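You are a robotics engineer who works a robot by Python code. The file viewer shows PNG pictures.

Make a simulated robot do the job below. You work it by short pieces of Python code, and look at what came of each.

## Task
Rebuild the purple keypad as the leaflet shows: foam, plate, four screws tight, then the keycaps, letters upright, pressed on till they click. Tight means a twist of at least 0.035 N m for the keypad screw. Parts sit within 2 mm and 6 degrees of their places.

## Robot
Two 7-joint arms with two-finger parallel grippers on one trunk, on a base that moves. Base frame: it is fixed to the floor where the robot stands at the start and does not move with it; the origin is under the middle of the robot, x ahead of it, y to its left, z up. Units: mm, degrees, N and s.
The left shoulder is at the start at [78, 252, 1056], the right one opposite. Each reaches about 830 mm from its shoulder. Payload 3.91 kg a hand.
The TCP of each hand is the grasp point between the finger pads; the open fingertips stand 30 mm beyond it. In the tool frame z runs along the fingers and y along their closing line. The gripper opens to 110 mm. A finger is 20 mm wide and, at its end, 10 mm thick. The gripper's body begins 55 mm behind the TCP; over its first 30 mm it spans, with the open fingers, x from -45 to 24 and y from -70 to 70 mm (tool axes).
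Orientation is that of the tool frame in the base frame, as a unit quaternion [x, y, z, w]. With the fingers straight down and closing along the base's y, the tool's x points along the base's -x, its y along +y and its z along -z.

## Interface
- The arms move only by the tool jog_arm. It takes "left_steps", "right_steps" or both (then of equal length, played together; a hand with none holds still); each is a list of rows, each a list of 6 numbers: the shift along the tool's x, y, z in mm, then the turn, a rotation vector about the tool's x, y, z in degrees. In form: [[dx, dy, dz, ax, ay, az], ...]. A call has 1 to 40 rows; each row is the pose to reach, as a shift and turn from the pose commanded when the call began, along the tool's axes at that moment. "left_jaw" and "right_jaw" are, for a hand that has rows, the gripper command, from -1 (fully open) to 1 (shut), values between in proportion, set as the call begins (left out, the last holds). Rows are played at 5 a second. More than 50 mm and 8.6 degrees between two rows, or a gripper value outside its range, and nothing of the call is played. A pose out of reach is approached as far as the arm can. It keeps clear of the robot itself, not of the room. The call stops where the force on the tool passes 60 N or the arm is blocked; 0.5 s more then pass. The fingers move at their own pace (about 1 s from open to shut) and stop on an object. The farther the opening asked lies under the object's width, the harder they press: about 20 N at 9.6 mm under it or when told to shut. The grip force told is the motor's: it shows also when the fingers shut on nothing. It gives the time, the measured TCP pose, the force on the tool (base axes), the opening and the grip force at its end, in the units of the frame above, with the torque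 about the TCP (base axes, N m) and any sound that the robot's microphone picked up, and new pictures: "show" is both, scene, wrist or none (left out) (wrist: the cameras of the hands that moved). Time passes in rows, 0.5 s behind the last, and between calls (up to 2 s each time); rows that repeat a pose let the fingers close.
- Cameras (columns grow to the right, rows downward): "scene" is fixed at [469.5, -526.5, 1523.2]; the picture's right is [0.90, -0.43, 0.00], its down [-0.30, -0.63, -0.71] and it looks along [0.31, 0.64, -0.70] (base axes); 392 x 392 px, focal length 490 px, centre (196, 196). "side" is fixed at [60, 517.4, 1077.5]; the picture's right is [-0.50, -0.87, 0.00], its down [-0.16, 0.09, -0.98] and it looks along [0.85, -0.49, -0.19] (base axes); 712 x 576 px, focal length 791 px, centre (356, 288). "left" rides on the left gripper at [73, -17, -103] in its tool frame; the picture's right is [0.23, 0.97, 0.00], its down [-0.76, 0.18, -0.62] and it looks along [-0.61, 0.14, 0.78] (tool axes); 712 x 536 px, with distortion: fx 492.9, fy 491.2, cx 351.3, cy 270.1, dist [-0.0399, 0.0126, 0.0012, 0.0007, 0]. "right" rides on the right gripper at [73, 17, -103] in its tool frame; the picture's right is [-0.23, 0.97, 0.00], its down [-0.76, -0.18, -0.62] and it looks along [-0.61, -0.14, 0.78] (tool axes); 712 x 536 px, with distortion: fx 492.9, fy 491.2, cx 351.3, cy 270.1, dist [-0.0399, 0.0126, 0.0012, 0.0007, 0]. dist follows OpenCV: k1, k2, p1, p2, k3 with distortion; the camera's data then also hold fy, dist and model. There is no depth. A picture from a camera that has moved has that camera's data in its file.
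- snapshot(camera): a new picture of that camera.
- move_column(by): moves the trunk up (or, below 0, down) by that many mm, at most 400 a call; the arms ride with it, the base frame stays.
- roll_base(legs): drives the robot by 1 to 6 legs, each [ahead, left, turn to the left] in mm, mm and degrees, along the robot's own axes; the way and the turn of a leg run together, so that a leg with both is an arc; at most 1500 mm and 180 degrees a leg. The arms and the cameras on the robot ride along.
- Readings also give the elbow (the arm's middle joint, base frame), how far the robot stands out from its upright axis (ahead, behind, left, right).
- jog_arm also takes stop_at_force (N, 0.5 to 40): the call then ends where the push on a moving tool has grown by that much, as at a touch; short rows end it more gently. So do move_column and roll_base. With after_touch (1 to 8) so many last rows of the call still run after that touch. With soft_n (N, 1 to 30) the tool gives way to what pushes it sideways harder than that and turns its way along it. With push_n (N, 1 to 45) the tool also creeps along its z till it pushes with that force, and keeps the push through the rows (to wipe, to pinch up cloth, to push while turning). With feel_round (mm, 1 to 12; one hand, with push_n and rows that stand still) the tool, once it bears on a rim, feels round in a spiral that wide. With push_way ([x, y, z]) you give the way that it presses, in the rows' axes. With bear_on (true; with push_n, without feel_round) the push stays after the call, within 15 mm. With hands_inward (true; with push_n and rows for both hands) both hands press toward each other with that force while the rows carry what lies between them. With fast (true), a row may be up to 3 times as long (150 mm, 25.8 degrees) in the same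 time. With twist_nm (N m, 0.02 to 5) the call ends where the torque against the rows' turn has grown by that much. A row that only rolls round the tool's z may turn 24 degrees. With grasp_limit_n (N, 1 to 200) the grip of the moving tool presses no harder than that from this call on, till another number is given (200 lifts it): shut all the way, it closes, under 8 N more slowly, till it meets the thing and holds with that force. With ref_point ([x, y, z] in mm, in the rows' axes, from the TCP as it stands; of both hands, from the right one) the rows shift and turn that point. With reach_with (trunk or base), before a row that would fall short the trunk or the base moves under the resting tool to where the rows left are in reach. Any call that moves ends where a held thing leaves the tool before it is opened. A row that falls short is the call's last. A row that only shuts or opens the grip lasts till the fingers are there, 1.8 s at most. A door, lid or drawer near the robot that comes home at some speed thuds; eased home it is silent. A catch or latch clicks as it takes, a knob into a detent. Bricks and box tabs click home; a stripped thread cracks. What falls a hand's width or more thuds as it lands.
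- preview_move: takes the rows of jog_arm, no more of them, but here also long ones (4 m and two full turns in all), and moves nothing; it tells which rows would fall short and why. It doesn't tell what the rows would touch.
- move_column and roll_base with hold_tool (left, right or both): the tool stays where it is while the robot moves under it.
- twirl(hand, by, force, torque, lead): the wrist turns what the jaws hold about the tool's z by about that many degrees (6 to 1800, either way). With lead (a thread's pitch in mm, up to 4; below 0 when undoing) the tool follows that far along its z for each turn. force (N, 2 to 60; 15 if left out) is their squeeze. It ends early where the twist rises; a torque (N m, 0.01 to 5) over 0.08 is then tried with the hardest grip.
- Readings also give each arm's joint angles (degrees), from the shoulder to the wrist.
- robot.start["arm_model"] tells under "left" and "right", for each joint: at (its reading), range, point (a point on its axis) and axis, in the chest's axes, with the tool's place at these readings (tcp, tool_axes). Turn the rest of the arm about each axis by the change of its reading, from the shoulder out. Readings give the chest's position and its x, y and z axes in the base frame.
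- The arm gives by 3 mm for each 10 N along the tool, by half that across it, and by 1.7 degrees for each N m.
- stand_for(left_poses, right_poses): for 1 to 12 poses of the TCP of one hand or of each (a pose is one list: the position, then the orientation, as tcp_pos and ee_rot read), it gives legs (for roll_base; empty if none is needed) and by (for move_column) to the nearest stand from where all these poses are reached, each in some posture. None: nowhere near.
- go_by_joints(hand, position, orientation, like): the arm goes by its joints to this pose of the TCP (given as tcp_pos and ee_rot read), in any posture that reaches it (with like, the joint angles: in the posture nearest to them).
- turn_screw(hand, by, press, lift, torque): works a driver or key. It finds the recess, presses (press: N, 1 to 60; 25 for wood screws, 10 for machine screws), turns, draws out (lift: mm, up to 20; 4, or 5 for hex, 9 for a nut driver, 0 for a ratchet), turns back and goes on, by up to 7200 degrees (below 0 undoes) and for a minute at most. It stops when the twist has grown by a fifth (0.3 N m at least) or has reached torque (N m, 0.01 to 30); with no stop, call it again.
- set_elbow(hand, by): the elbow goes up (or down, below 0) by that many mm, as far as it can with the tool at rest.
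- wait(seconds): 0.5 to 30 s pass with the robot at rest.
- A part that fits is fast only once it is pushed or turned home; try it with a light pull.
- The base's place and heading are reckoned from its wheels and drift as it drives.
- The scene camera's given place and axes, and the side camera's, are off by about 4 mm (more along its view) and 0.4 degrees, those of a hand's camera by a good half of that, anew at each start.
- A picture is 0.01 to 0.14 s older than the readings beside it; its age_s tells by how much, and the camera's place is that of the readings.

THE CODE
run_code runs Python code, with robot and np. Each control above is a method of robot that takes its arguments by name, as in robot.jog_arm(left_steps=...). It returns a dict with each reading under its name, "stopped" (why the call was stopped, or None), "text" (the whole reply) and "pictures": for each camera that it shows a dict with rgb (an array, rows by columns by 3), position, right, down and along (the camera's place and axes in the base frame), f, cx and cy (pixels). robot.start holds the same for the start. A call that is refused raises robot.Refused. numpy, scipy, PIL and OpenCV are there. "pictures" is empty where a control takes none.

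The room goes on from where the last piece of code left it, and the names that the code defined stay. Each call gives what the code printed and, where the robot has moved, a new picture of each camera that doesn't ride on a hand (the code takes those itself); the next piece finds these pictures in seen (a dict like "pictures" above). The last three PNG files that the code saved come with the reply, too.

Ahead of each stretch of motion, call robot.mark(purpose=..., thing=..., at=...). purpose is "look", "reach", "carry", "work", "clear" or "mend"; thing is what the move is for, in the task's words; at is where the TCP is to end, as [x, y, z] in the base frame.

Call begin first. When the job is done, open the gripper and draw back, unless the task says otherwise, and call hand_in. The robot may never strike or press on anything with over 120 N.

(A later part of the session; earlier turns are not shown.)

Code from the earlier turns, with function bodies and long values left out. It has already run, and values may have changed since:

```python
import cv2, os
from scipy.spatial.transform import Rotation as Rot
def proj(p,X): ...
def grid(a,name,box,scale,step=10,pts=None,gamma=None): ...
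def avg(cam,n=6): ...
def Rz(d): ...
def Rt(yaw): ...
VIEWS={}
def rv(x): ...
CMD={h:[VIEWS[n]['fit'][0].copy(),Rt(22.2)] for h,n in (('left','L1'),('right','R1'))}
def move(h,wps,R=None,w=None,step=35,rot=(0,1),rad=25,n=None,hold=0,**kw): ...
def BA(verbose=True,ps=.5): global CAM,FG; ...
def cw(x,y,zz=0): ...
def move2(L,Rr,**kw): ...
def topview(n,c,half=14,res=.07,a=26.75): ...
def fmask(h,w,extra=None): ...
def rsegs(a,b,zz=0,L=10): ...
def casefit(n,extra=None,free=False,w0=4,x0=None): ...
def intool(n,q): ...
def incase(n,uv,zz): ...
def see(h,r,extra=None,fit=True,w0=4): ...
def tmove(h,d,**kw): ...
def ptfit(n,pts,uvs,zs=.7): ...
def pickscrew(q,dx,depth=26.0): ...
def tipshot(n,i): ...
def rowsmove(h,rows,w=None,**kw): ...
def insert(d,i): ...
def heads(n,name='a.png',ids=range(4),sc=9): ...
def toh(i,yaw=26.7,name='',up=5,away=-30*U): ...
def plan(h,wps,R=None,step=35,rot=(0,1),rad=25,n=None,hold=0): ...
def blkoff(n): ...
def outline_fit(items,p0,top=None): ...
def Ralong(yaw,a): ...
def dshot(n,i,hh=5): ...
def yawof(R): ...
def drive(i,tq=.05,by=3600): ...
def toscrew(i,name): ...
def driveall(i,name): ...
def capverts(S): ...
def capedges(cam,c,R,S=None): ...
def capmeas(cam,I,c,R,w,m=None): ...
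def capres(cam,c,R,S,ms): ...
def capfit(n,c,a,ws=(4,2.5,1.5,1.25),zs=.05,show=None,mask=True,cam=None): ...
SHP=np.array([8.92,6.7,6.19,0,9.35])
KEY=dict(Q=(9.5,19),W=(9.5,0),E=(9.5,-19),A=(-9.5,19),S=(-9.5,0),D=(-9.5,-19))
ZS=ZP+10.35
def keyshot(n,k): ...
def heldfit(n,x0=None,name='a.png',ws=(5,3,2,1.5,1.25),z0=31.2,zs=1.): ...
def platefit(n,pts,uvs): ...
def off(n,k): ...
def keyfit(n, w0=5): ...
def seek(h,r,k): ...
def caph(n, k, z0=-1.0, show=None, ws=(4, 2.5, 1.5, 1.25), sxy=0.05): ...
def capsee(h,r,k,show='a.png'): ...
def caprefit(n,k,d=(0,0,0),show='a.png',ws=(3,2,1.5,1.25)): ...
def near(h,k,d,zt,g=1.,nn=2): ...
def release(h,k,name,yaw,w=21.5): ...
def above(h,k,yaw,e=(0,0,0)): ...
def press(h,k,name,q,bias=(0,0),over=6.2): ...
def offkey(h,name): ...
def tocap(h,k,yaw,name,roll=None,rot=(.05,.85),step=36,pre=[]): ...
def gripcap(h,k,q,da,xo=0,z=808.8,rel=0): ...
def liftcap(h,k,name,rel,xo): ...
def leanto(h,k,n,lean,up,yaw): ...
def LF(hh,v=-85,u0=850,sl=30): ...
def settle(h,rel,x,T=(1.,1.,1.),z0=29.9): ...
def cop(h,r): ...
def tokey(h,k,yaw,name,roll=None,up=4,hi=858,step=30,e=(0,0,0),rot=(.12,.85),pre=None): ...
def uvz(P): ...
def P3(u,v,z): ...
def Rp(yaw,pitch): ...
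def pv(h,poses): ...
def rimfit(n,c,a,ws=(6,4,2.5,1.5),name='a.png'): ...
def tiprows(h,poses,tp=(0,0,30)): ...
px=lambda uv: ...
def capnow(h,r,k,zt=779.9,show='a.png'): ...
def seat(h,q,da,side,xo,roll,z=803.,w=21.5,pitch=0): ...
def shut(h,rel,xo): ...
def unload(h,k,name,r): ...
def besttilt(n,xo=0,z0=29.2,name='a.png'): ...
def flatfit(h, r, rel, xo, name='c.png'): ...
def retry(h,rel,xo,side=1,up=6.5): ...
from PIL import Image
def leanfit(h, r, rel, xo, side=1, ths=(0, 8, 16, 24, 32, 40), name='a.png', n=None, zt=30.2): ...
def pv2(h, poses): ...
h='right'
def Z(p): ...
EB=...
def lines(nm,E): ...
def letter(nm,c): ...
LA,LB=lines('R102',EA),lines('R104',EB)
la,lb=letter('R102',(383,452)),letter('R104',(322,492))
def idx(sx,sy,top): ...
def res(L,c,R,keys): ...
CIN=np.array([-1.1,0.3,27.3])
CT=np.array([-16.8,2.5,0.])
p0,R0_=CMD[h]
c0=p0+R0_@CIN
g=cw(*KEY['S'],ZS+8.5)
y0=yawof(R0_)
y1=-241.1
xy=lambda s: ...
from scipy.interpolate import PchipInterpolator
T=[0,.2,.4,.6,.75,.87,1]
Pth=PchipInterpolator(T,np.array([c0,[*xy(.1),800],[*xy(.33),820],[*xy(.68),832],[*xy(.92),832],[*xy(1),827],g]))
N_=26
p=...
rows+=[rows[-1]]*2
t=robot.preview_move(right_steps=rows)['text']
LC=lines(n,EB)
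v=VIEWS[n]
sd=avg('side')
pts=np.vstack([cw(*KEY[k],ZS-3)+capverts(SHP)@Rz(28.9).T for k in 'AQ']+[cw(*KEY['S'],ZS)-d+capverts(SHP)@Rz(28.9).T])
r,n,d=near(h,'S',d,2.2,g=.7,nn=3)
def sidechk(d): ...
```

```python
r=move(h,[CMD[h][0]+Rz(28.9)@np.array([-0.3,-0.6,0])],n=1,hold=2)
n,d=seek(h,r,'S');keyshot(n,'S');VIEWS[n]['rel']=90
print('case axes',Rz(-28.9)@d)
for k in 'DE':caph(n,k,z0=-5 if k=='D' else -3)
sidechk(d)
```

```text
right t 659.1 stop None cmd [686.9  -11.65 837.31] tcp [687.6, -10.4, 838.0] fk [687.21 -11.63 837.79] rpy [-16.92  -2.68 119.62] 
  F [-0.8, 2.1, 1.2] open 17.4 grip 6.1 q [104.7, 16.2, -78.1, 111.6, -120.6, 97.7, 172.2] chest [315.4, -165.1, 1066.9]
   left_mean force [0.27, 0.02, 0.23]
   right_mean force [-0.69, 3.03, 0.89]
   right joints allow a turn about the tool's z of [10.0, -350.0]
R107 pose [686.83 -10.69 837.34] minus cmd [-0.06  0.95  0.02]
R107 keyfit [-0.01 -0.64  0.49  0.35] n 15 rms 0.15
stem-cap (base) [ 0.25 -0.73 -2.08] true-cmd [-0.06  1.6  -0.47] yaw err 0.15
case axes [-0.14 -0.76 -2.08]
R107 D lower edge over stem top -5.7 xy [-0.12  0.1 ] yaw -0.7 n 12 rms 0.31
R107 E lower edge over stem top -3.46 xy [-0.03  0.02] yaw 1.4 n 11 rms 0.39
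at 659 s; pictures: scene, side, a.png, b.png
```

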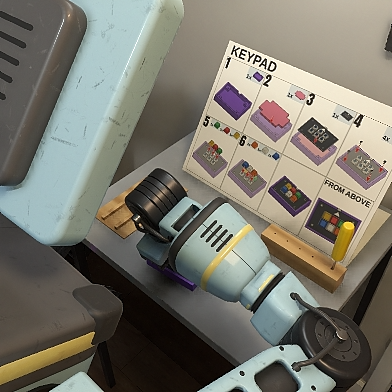

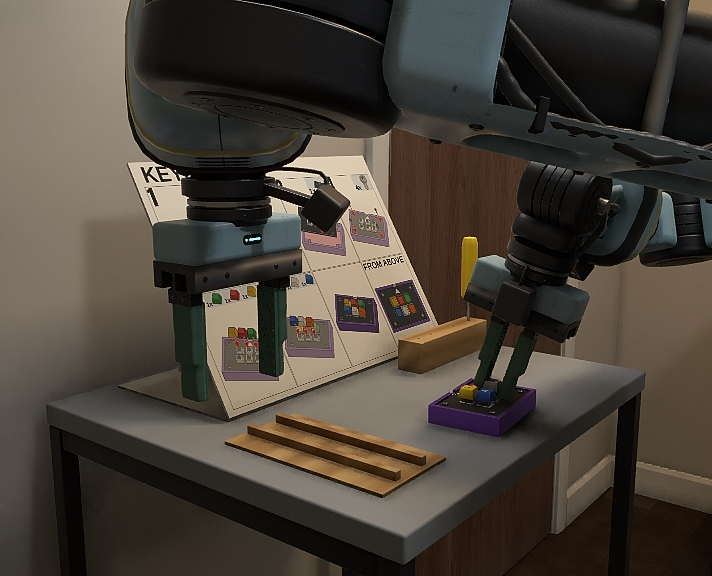

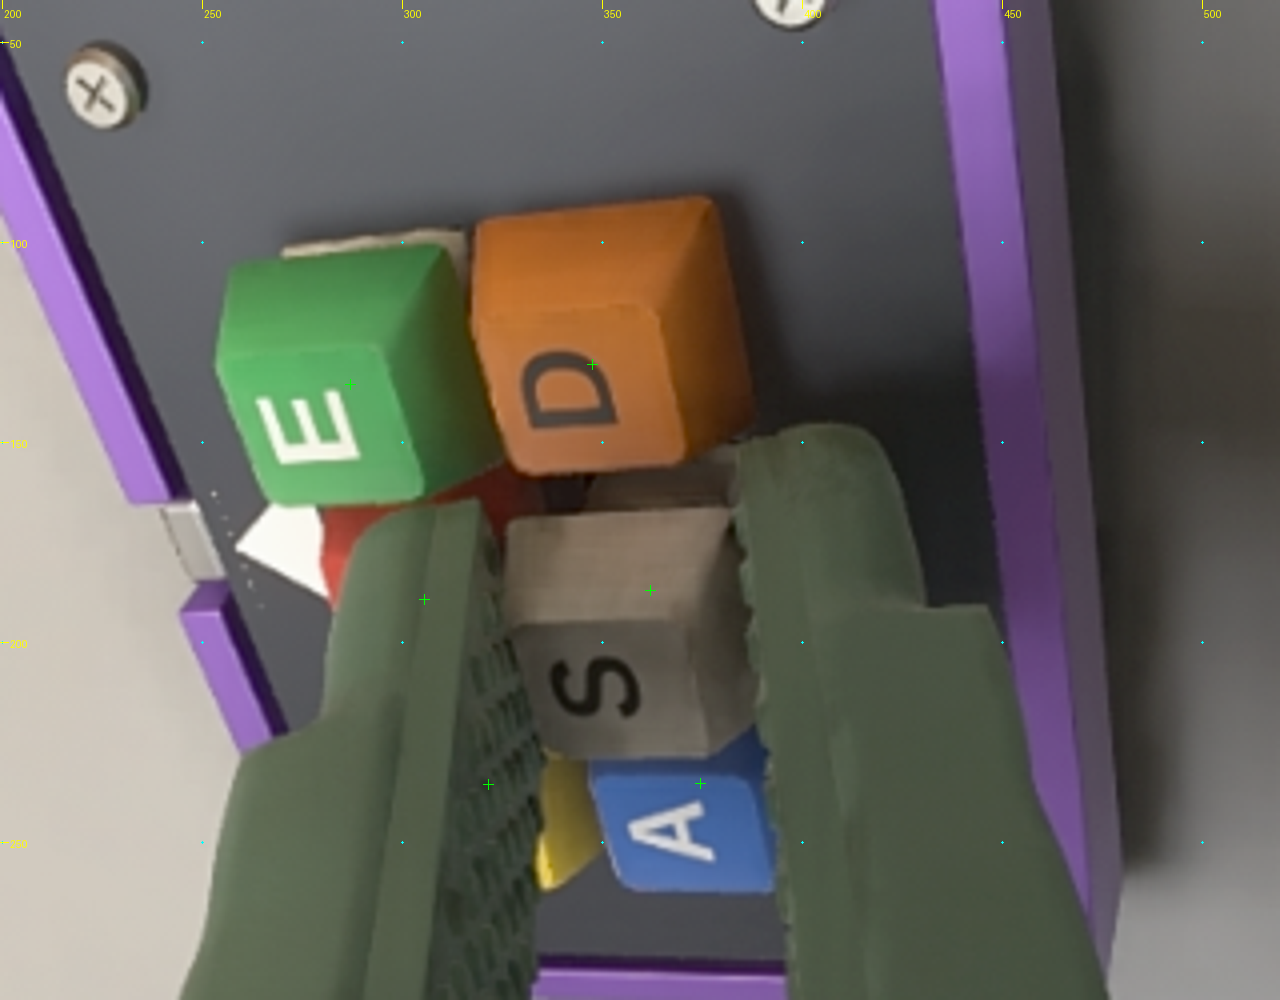

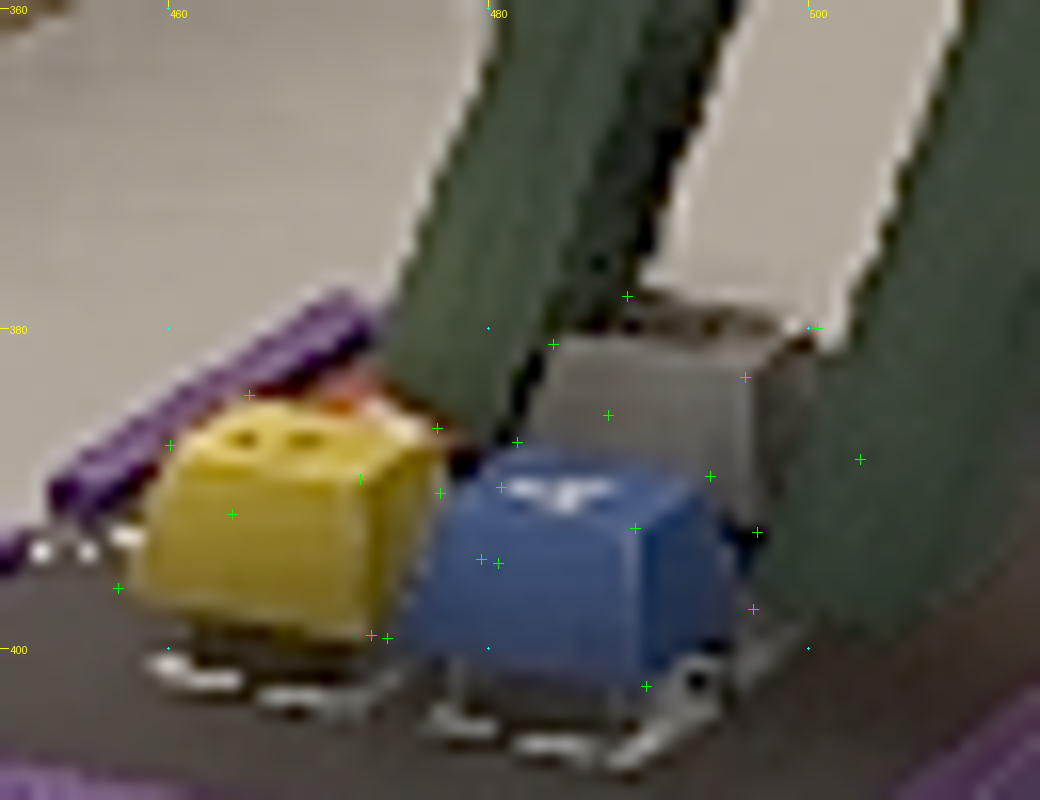

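```python
o=[]
for nm,v in VIEWS.items():
    if nm[0]!='L':continue
    I=v['rgb'][60:300,230:480];m=(I[...,0]>1.45*I[...,1])&(I[...,1]>1.5*I[...,2])&(I[...,0]>90)
    if m.sum()>900:o.append(nm)
print(o)
tiles=[]
for nm in o[-24:]:
    T_=np.clip(VIEWS[nm]['rgb'][70:270,255:455],0,255).astype(np.uint8).copy();cv2.putText(T_,nm,(3,15),0,.5,(255,255,0));tiles.append(T_)
while len(tiles)%6:tiles.append(np.zeros((200,200,3),np.uint8))
Image.fromarray(np.vstack([np.hstack(tiles[i:i+6]) for i in range(0,len(tiles),6)])).save('a.png')
```

```text
['L40', 'L41', 'L42', 'L43', 'L44', 'L45', 'L46', 'L47', 'L49', 'L50', 'L51', 'L52', 'L53', 'L54', 'L55', 'L57', 'L58', 'L59', 'L60', 'L61', 'L62', 'L63', 'L64', 'L65', 'L66', 'L67', 'L68', 'L69']
at 659 s; pictures: a.png
```

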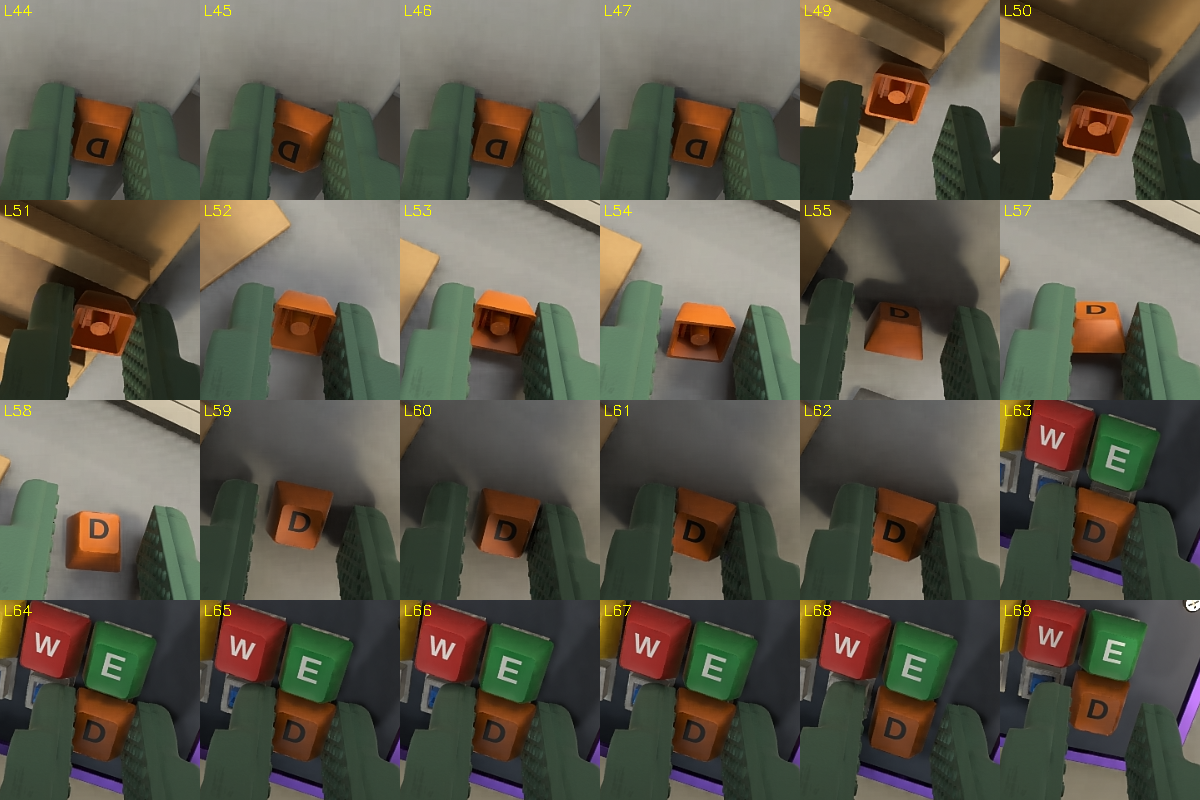

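```python
grid(VIEWS['L50']['rgb'],'a.png',(305,150,405,235),10,step=50,gamma=.8);grid(VIEWS['L52']['rgb'],'b.png',(305,150,405,235),10,step=50,gamma=.8)
```

```text
at 659 s; pictures: a.png, b.png
```

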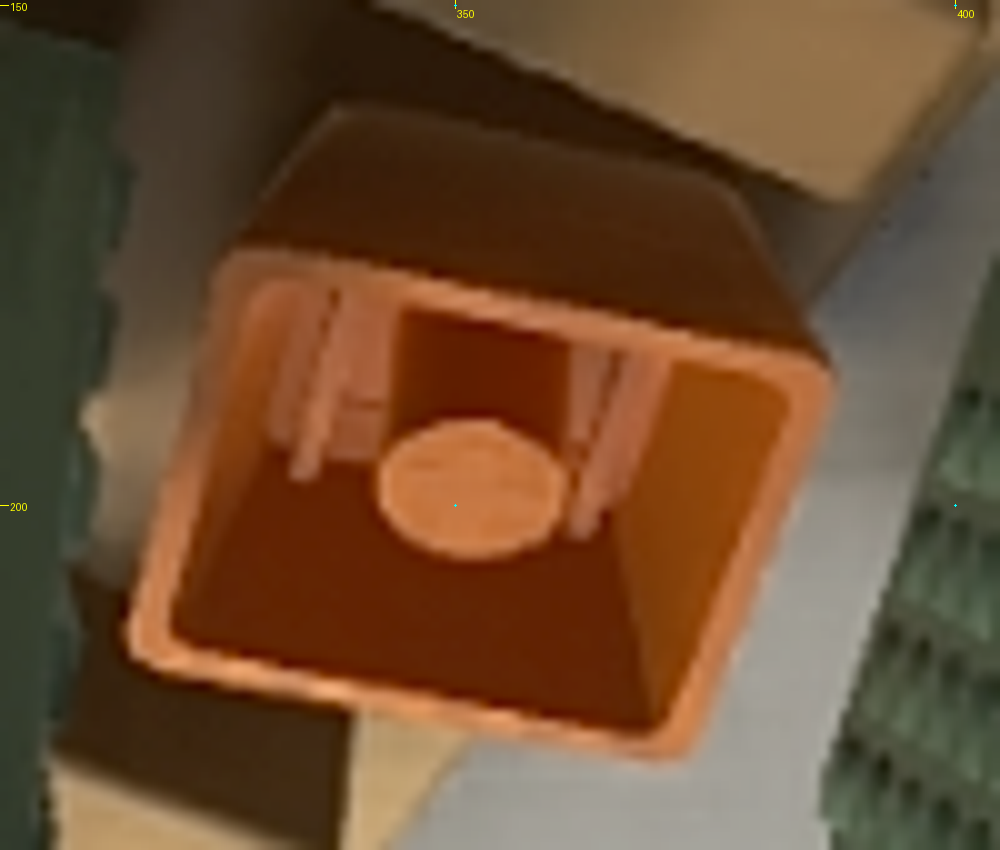

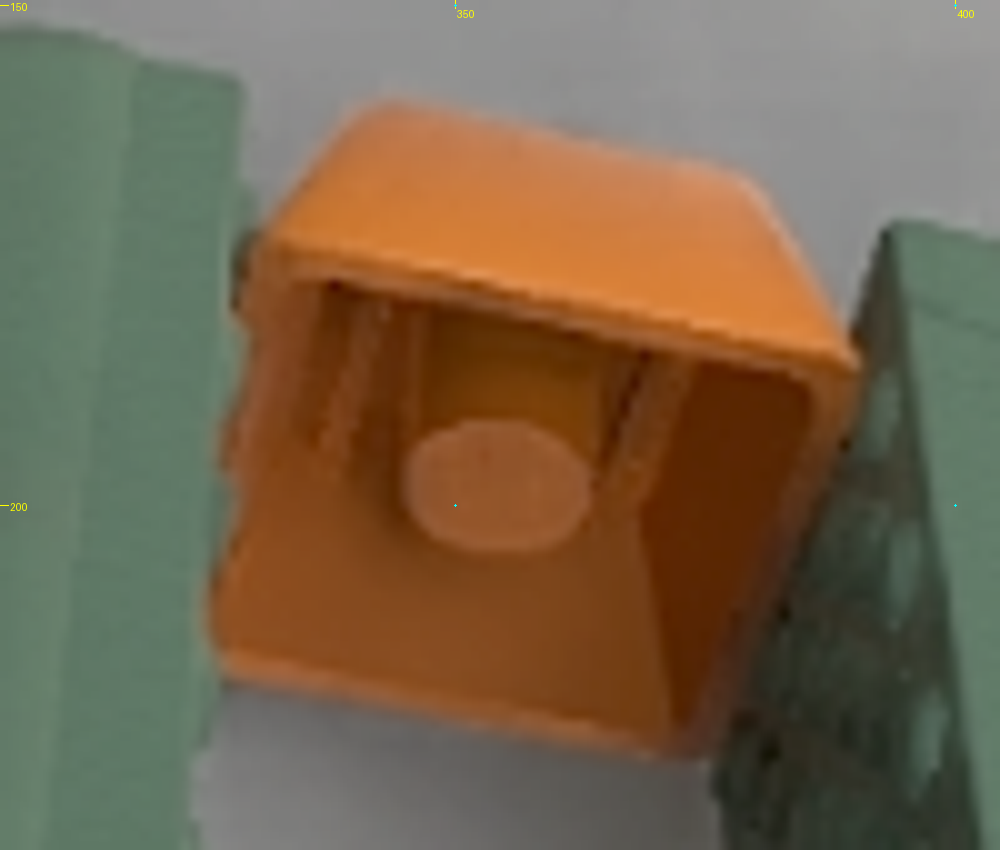

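```python
r,n=release(h,'S','white keycap S',-241.1,w=22)
keyshot(n,'S');sidechk(np.array([0,0,1.6]))
```

```text
right t 659.9 stop None cmd [686.9  -11.65 837.31] tcp [687.4, -11.9, 837.0] fk [686.39 -12.19 838.  ] rpy [-16.88  -2.55 119.39] 
  F [0.0, 0.4, 0.3] open 22.5 grip 0.0 q [104.7, 16.1, -78.1, 111.7, -120.6, 98.0, 172.5] chest [315.4, -165.3, 1066.9]
   left_mean force [-0.03, -0.01, 0.32]
   right_mean force [-0.36, 2.23, 0.99]
   right joints allow a turn about the tool's z of [10.0, -350.0]
R108 pose [686.86 -11.85 837.54] minus cmd [-0.03 -0.2   0.23]
R108 keyfit [-0.2  -0.92  1.12  0.6 ] n 18 rms 0.14
R108 S lower edge over stem top -2.0 xy [-0.11  0.1 ] yaw 1.1 n 10 rms 0.47
R108 S lower edge over stem top -4.51 xy [0.9  1.92] yaw 0.4 n 10 rms 0.31
at 660 s; pictures: scene, side, c.png, a.png, b.png
```

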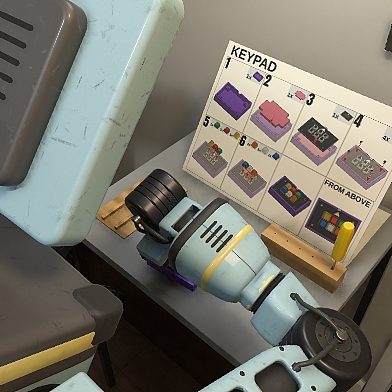

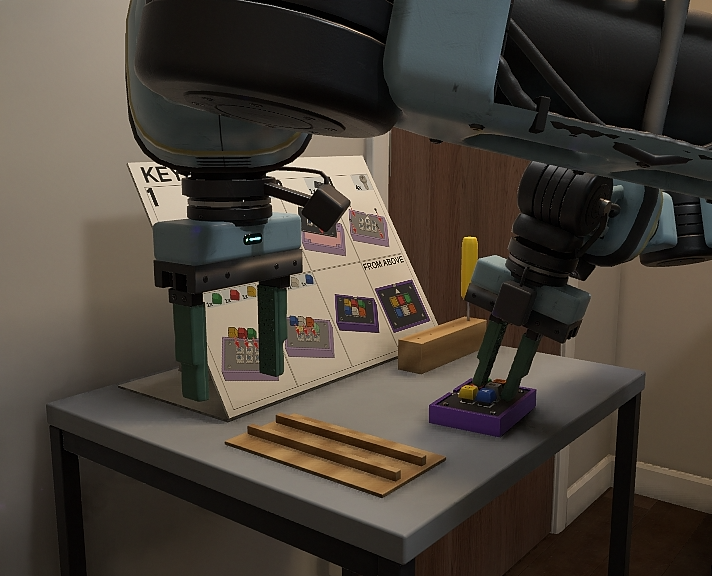

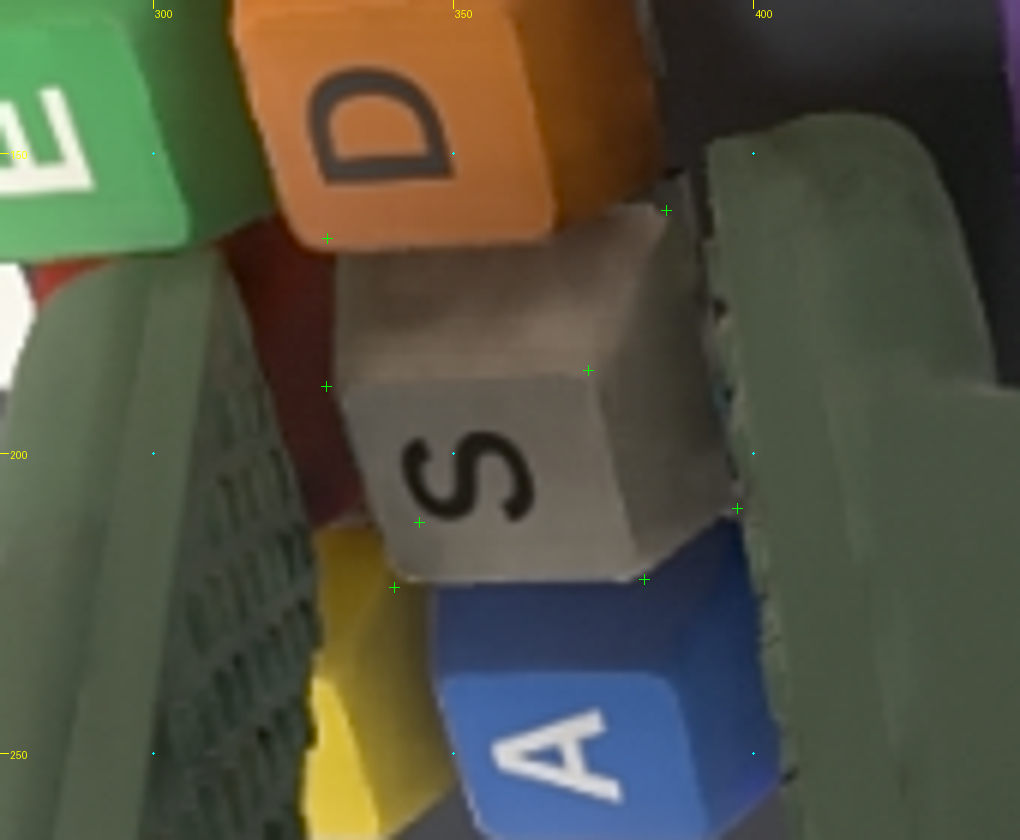

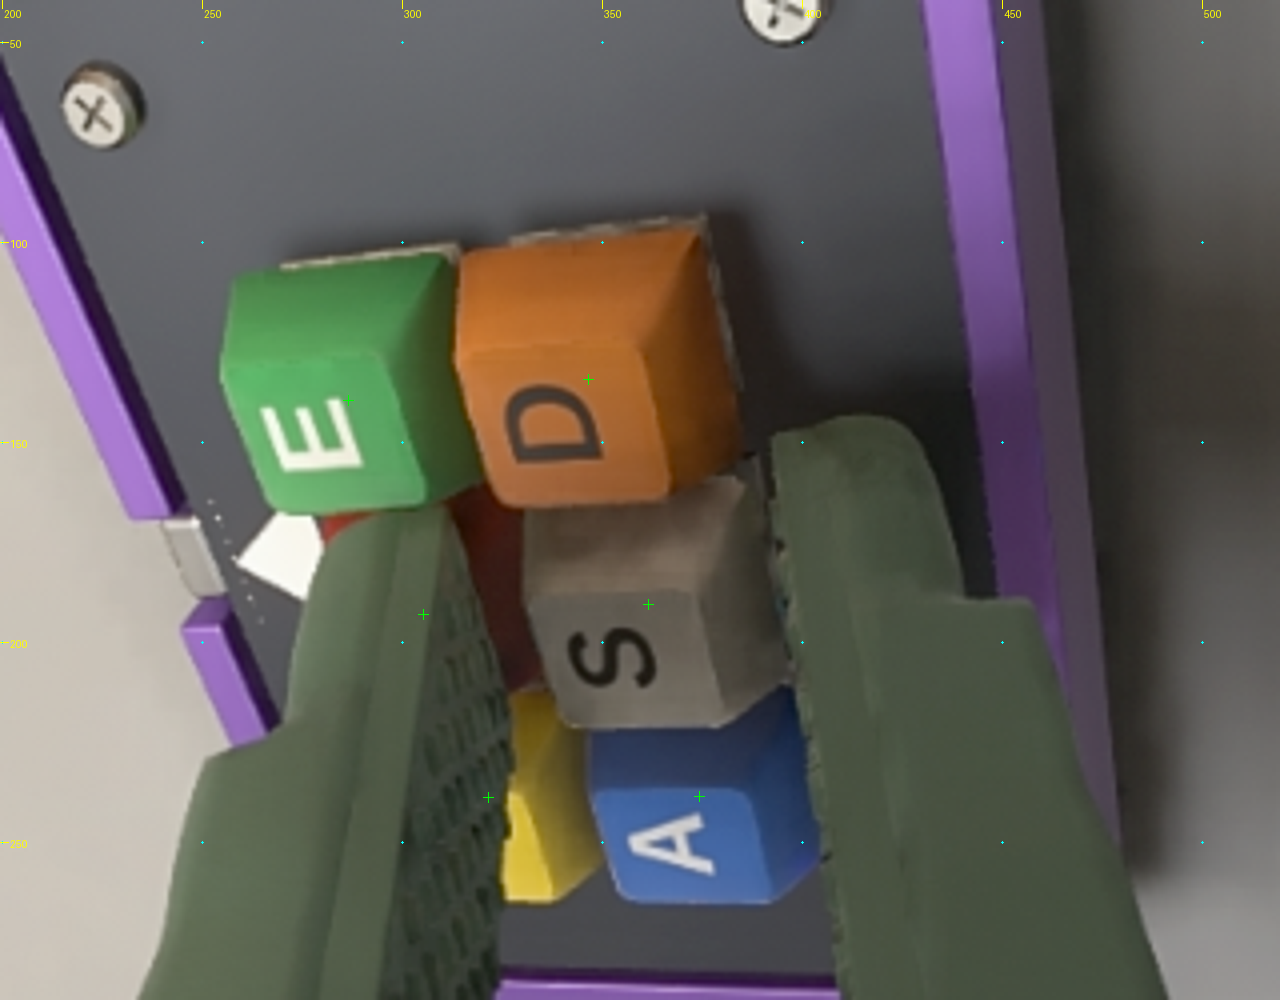

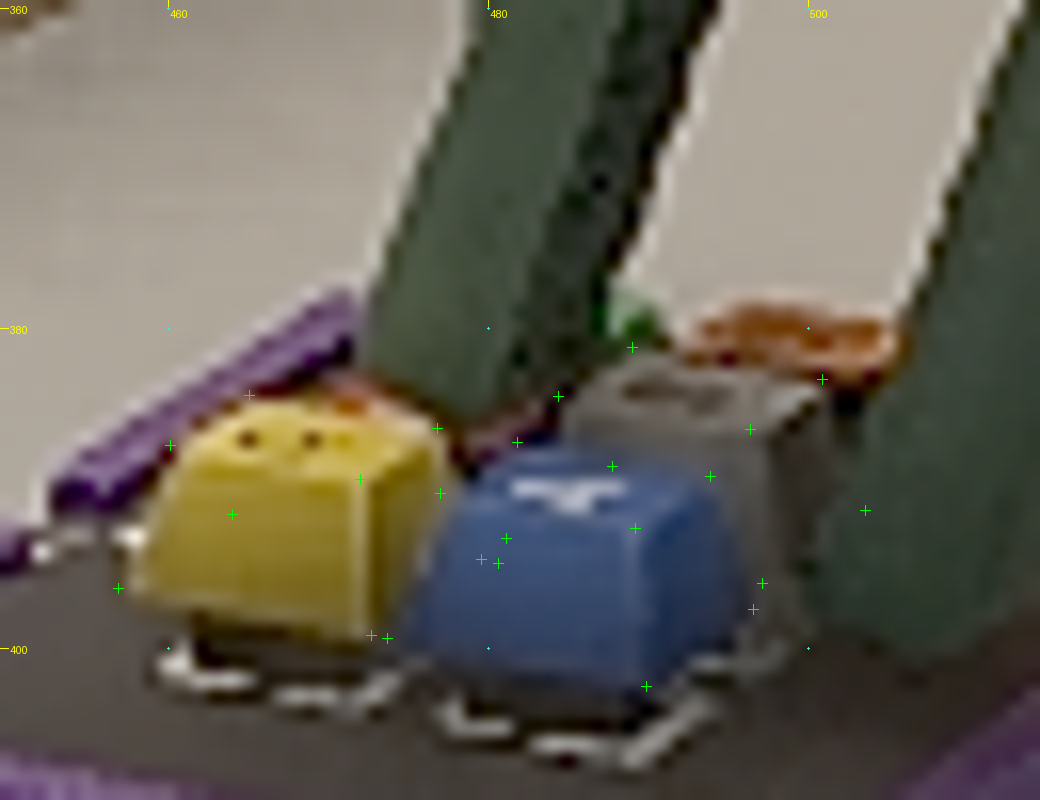

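```python
p,R0_=CMD[h];tip=p+R0_@[0,0,30.4];R1=Rt(-241.1);w=Rot.from_matrix(R0_.T@R1).as_rotvec(degrees=True)
gt=cw(*KEY['S'],ZS+9.35+3)+[-.4,-.9,0]+Rz(28.9)@np.array([-1.2,0,0]);fr=Rz(28.9)@np.array([-1.,0,0]);print(Rz(-28.9)@(gt-tip))
poses=[(tip+fr*.9+[0,0,5],R0_),(tip+(gt-tip)*[.4,.4,.72]+fr*.8,R0_@rv(w*.3)),(tip+(gt-tip)*[.8,.8,.95]+fr*.3,R0_@rv(w*.7)),(gt,R1),(gt,R1)]
r=rowsmove(h,tiprows(h,poses,tp=(0,0,30.4)))
n=see(h,r,fit=False);keyfit(n);caph(n,'S',show='a.png')
for k in 'DE':caph(n,k,z0=-3)
q=intool(n,[*KEY['S'],ZS+9.35]);print('key in tool',q);sidechk(np.array([0.2,0.9,1.6]))
```

```text
[-2.55  1.24 12.75]
right t 661.3 stop None cmd [691.12  -6.4  851.39] tcp [691.1, -7.9, 851.0] fk [692.2   -7.61 851.28] rpy [  0.04   0.03 119.05] 
  F [-0.2, -0.2, -0.5] open 22.5 grip 0.0 q [107.0, 11.4, -74.7, 97.5, -103.9, 103.7, 165.6] chest [316.9, -165.5, 1068.2]
   right joints allow a turn about the tool's z of [10.0, -340.0]
R109 pose [690.83  -7.84 850.91] minus cmd [-0.29 -1.43 -0.48]
R109 keyfit [ 0.34 -1.97  0.62  0.59] n 21 rms 0.41
R109 S lower edge over stem top -1.89 xy [-0.15  0.01] yaw 0.2 n 12 rms 0.44
R109 D lower edge over stem top -3.04 xy [-0.08 -0.  ] yaw -0.1 n 12 rms 0.29
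R109 E lower edge over stem top -3.23 xy [-0.09  0.01] yaw -0.3 n 12 rms 0.37
key in tool [ 0.27 -2.3  32.3 ]
at 661 s; pictures: scene, side, a.png, b.png
```

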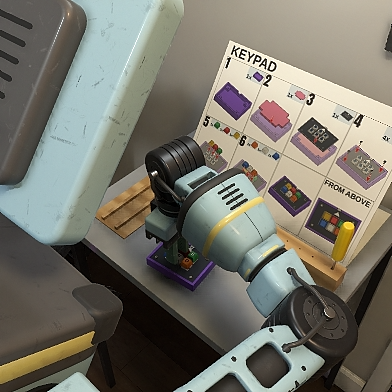

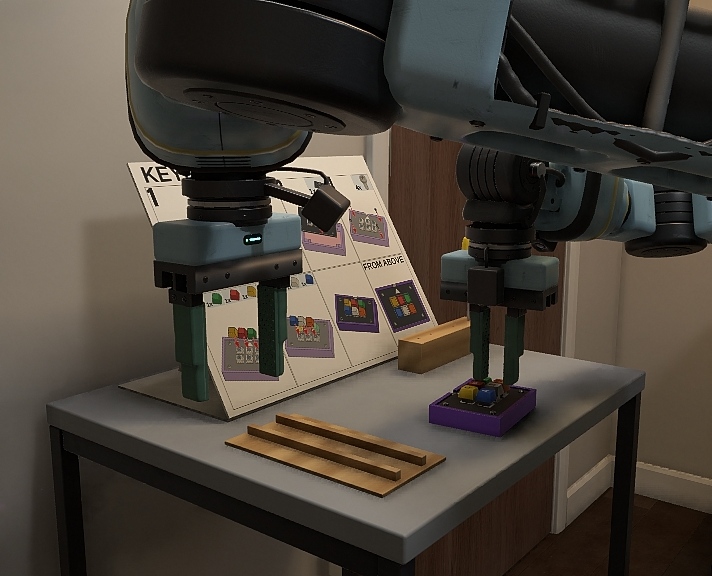

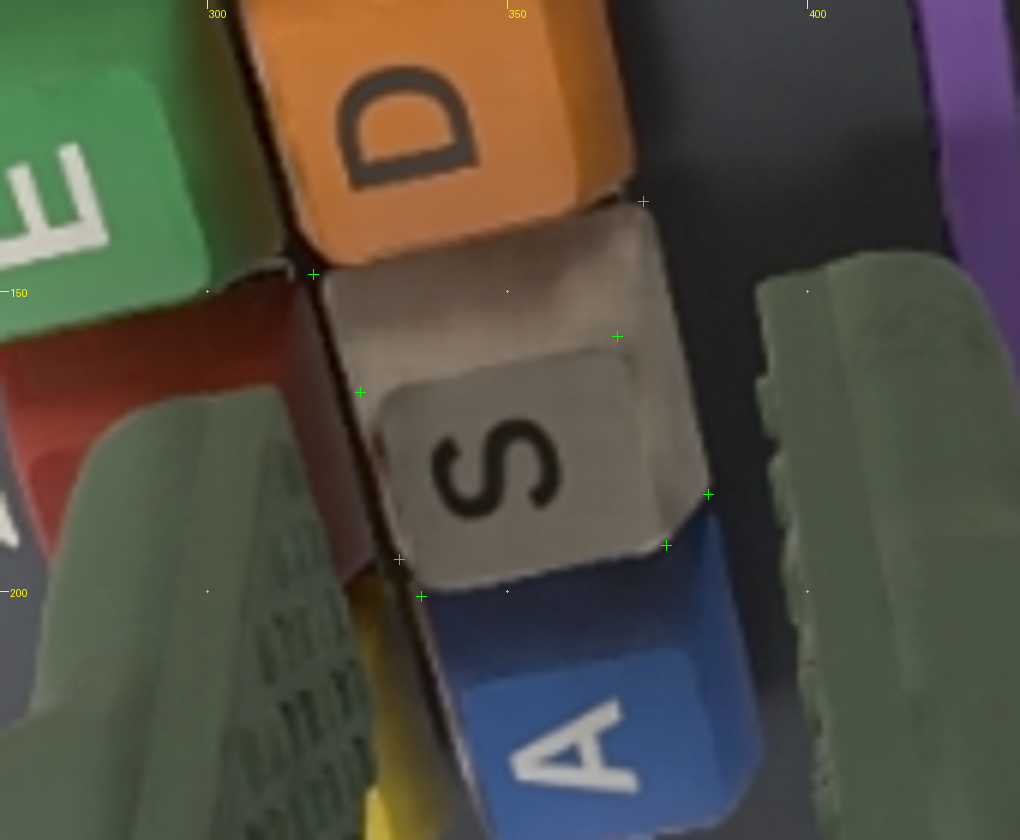

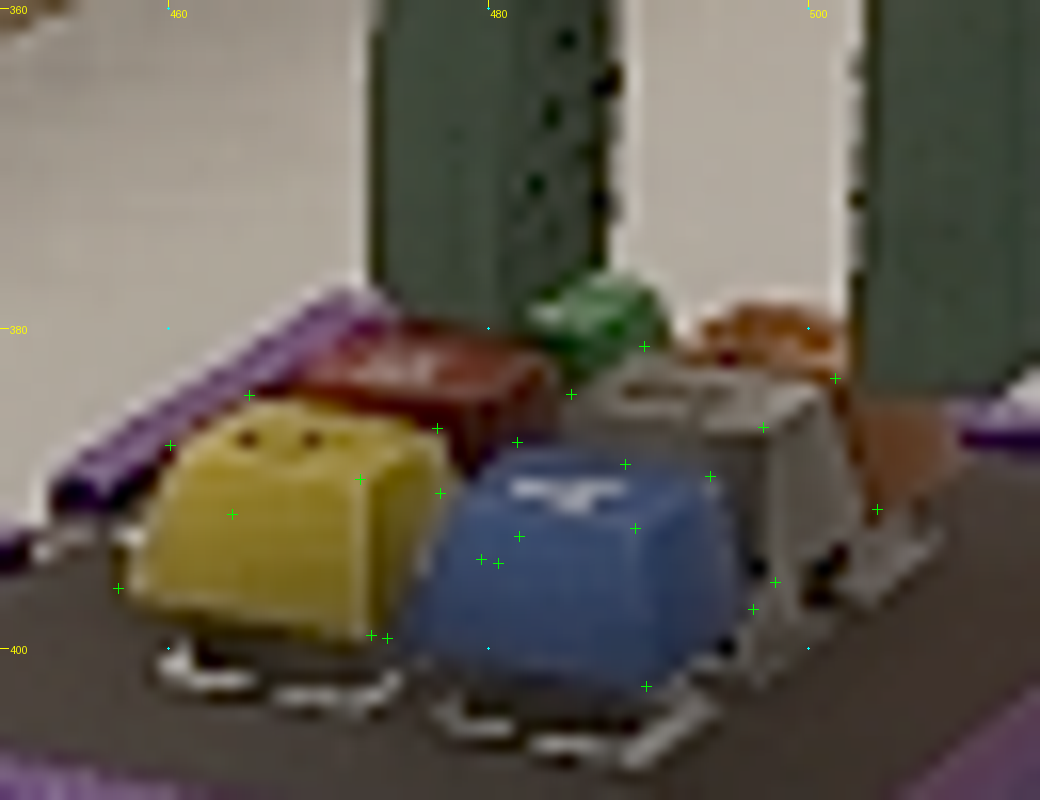

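```python
r,n=press(h,'S','white keycap S',q,bias=(-1.2,0),over=5.8)
```

```text
right t 662.3 stop None cmd [691.78  -6.29 851.39] tcp [693.2, -7.1, 851.8] fk [693.25  -7.37 852.35] rpy [ -0.04  -0.05 119.09] 
  F [0.7, -0.1, -0.4] open 0.1 grip 15.5 q [107.1, 11.5, -74.6, 97.5, -103.9, 103.6, 165.4] chest [316.9, -165.4, 1068.2]
   right joints allow a turn about the tool's z of [10.0, -340.0]
right t 664.3 stop None cmd [691.78  -6.29 835.89] tcp [693.4, -6.9, 840.6] fk [693.46  -7.33 841.58] rpy [ -0.27  -0.17 118.97] 
  F [1.6, -0.7, 11.0] open 0.1 grip 15.8 q [106.1, 11.7, -75.3, 97.4, -105.1, 102.6, 165.1] chest [316.5, -165.6, 1068.3]
   right joints allow a turn about the tool's z of [10.0, -340.0]
   heard snap, click
R110 pose [693.05  -7.07 840.56] minus cmd [ 1.26 -0.79  4.67]
R110 keyfit [ 1.09 -1.45  0.26  0.54] n 28 rms 0.4
key in tool [-0.16 -0.77 22.32]
at 664 s; pictures: scene, side, a.png, b.png
```

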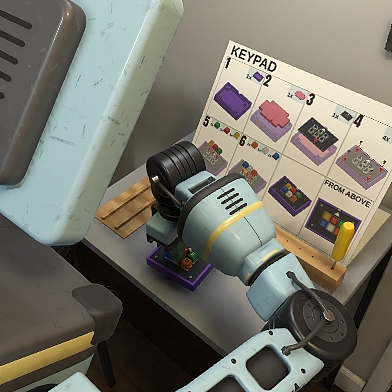

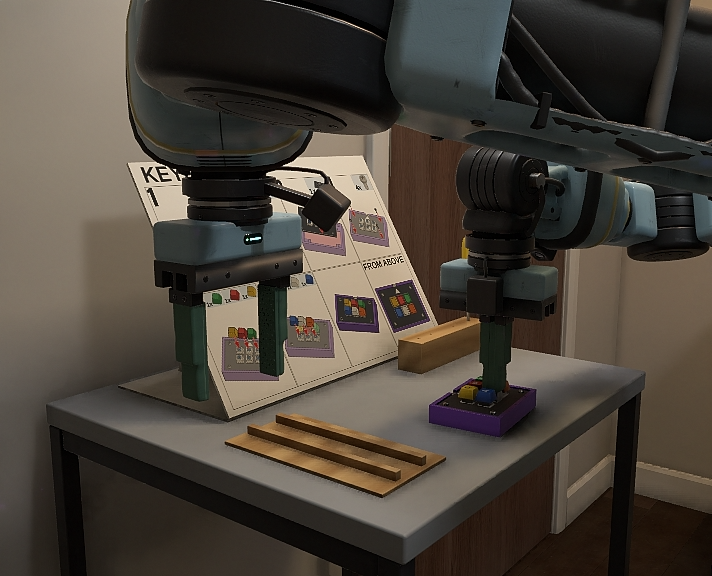

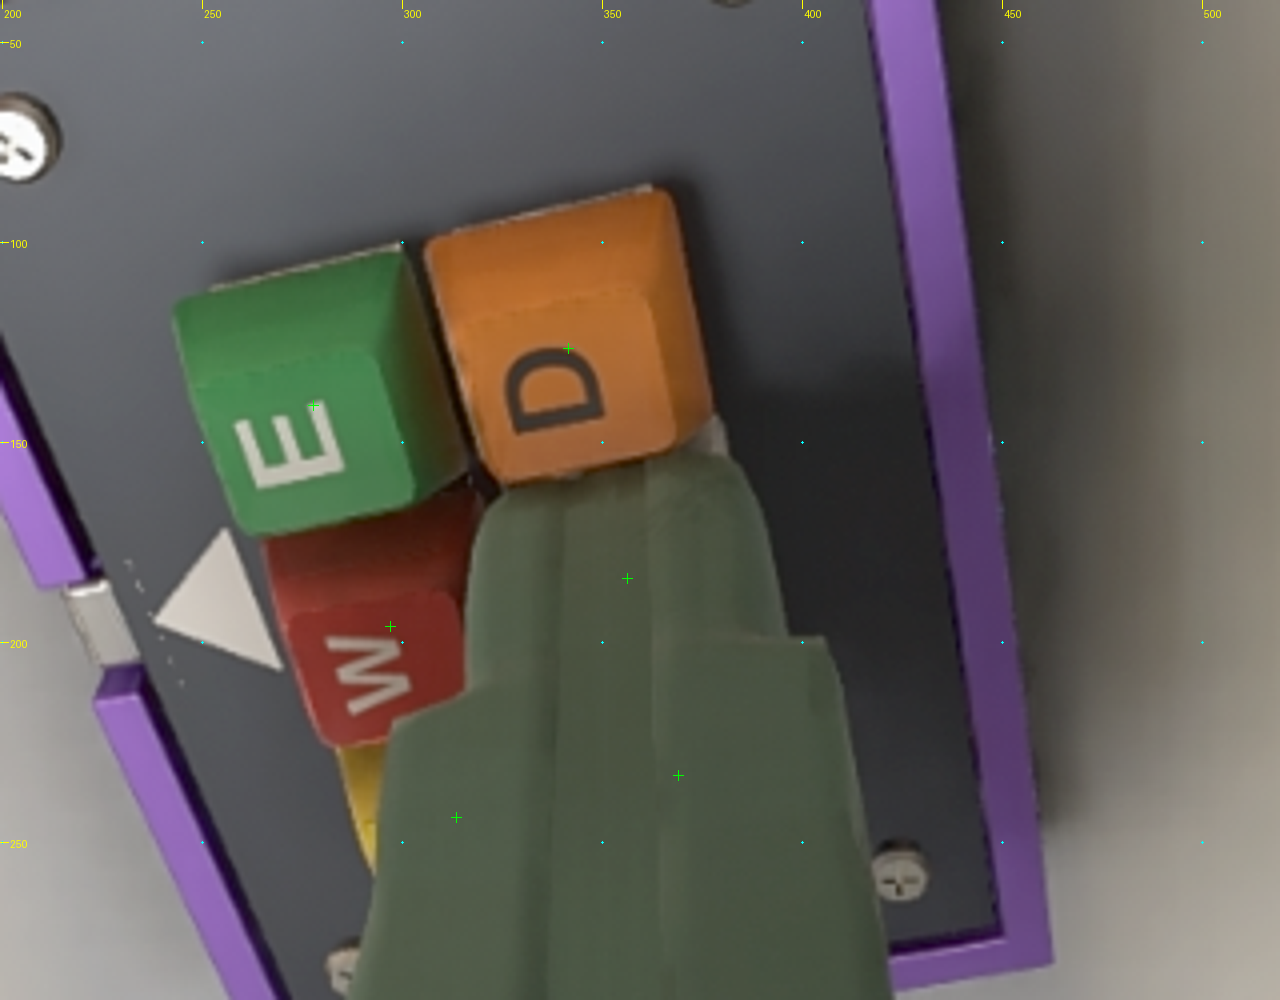

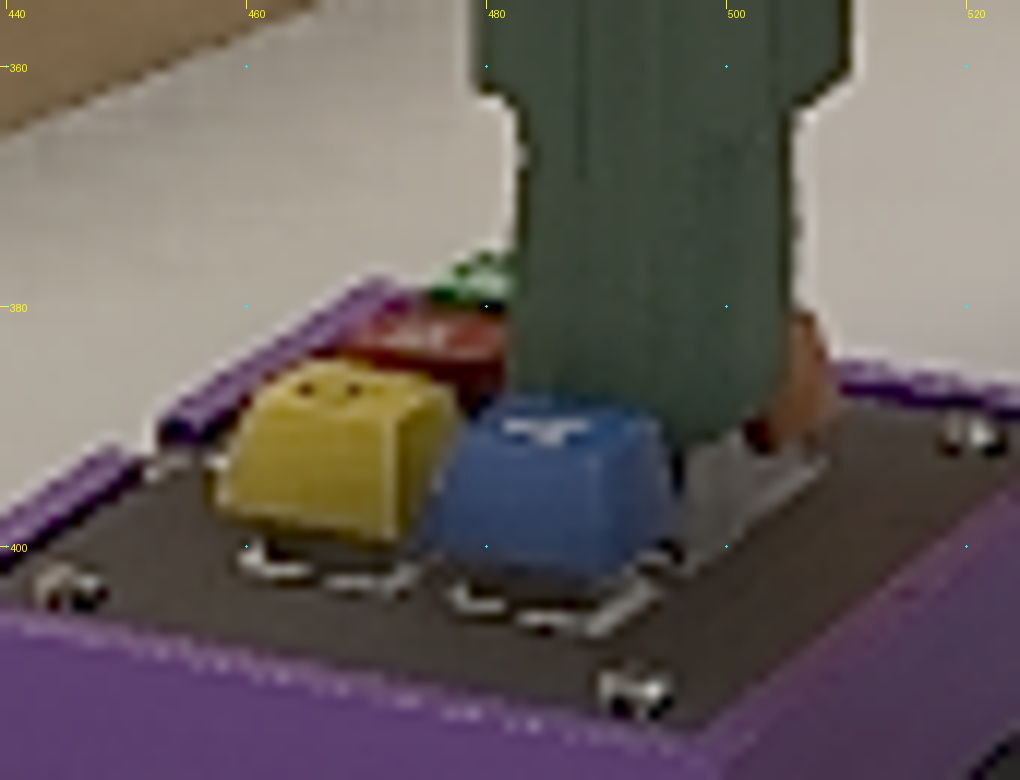

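```python
r=offkey(h,'white keycap S')
p=CMD[h][0];g=p+Rz(28.9)@np.array([-5,-80,0])+[0,0,105];t=pv(h,[(g,Rt(-235))]);print(t);assert 'every row' in t
robot.mark(purpose='clear',thing='the finished keypad',at=list(g))
r=move(h,[p+[0,0,35],g],Rt(-235),w=90,step=32,hold=1)
I=avg('right')['rgb'];Image.fromarray(np.clip(I,0,255).astype(np.uint8)).save('a.png')
grid(I,'b.png',(240,110,470,300),5,step=50,gamma=.8)
sd=avg('side');grid(sd['rgb'],'c.png',(420,350,550,445),9,step=20,gamma=.7)
```

```text
right t 665.1 stop None cmd [691.78  -6.29 859.89] tcp [692.8, -7.2, 860.0] fk [693.73  -6.24 859.95] rpy [  0.01  -0.   119.02] 
  F [0.2, 0.7, -0.7] open 0.1 grip 16.0 q [109.7, 11.7, -75.8, 97.4, -101.4, 102.8, 166.1] chest [317.2, -164.4, 1065.8]
   right joints allow a turn about the tool's z of [10.0, -340.0]
every row is in reach
right t 666.9 stop None cmd [726.07 -78.74 964.89] tcp [726.1, -79.4, 963.1] fk [725.89 -79.91 963.59] rpy [ -0.32   0.18 124.96] 
  F [0.5, 0.4, 0.1] open 90.2 grip 0.0 q [130.2, 25.5, -82.6, 103.7, -81.0, 98.7, 156.6] chest [314.9, -165.4, 1067.9]
   right joints allow a turn about the tool's z of [10.0, -330.0]
at 667 s; pictures: scene, side, a.png, b.png, c.png
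```

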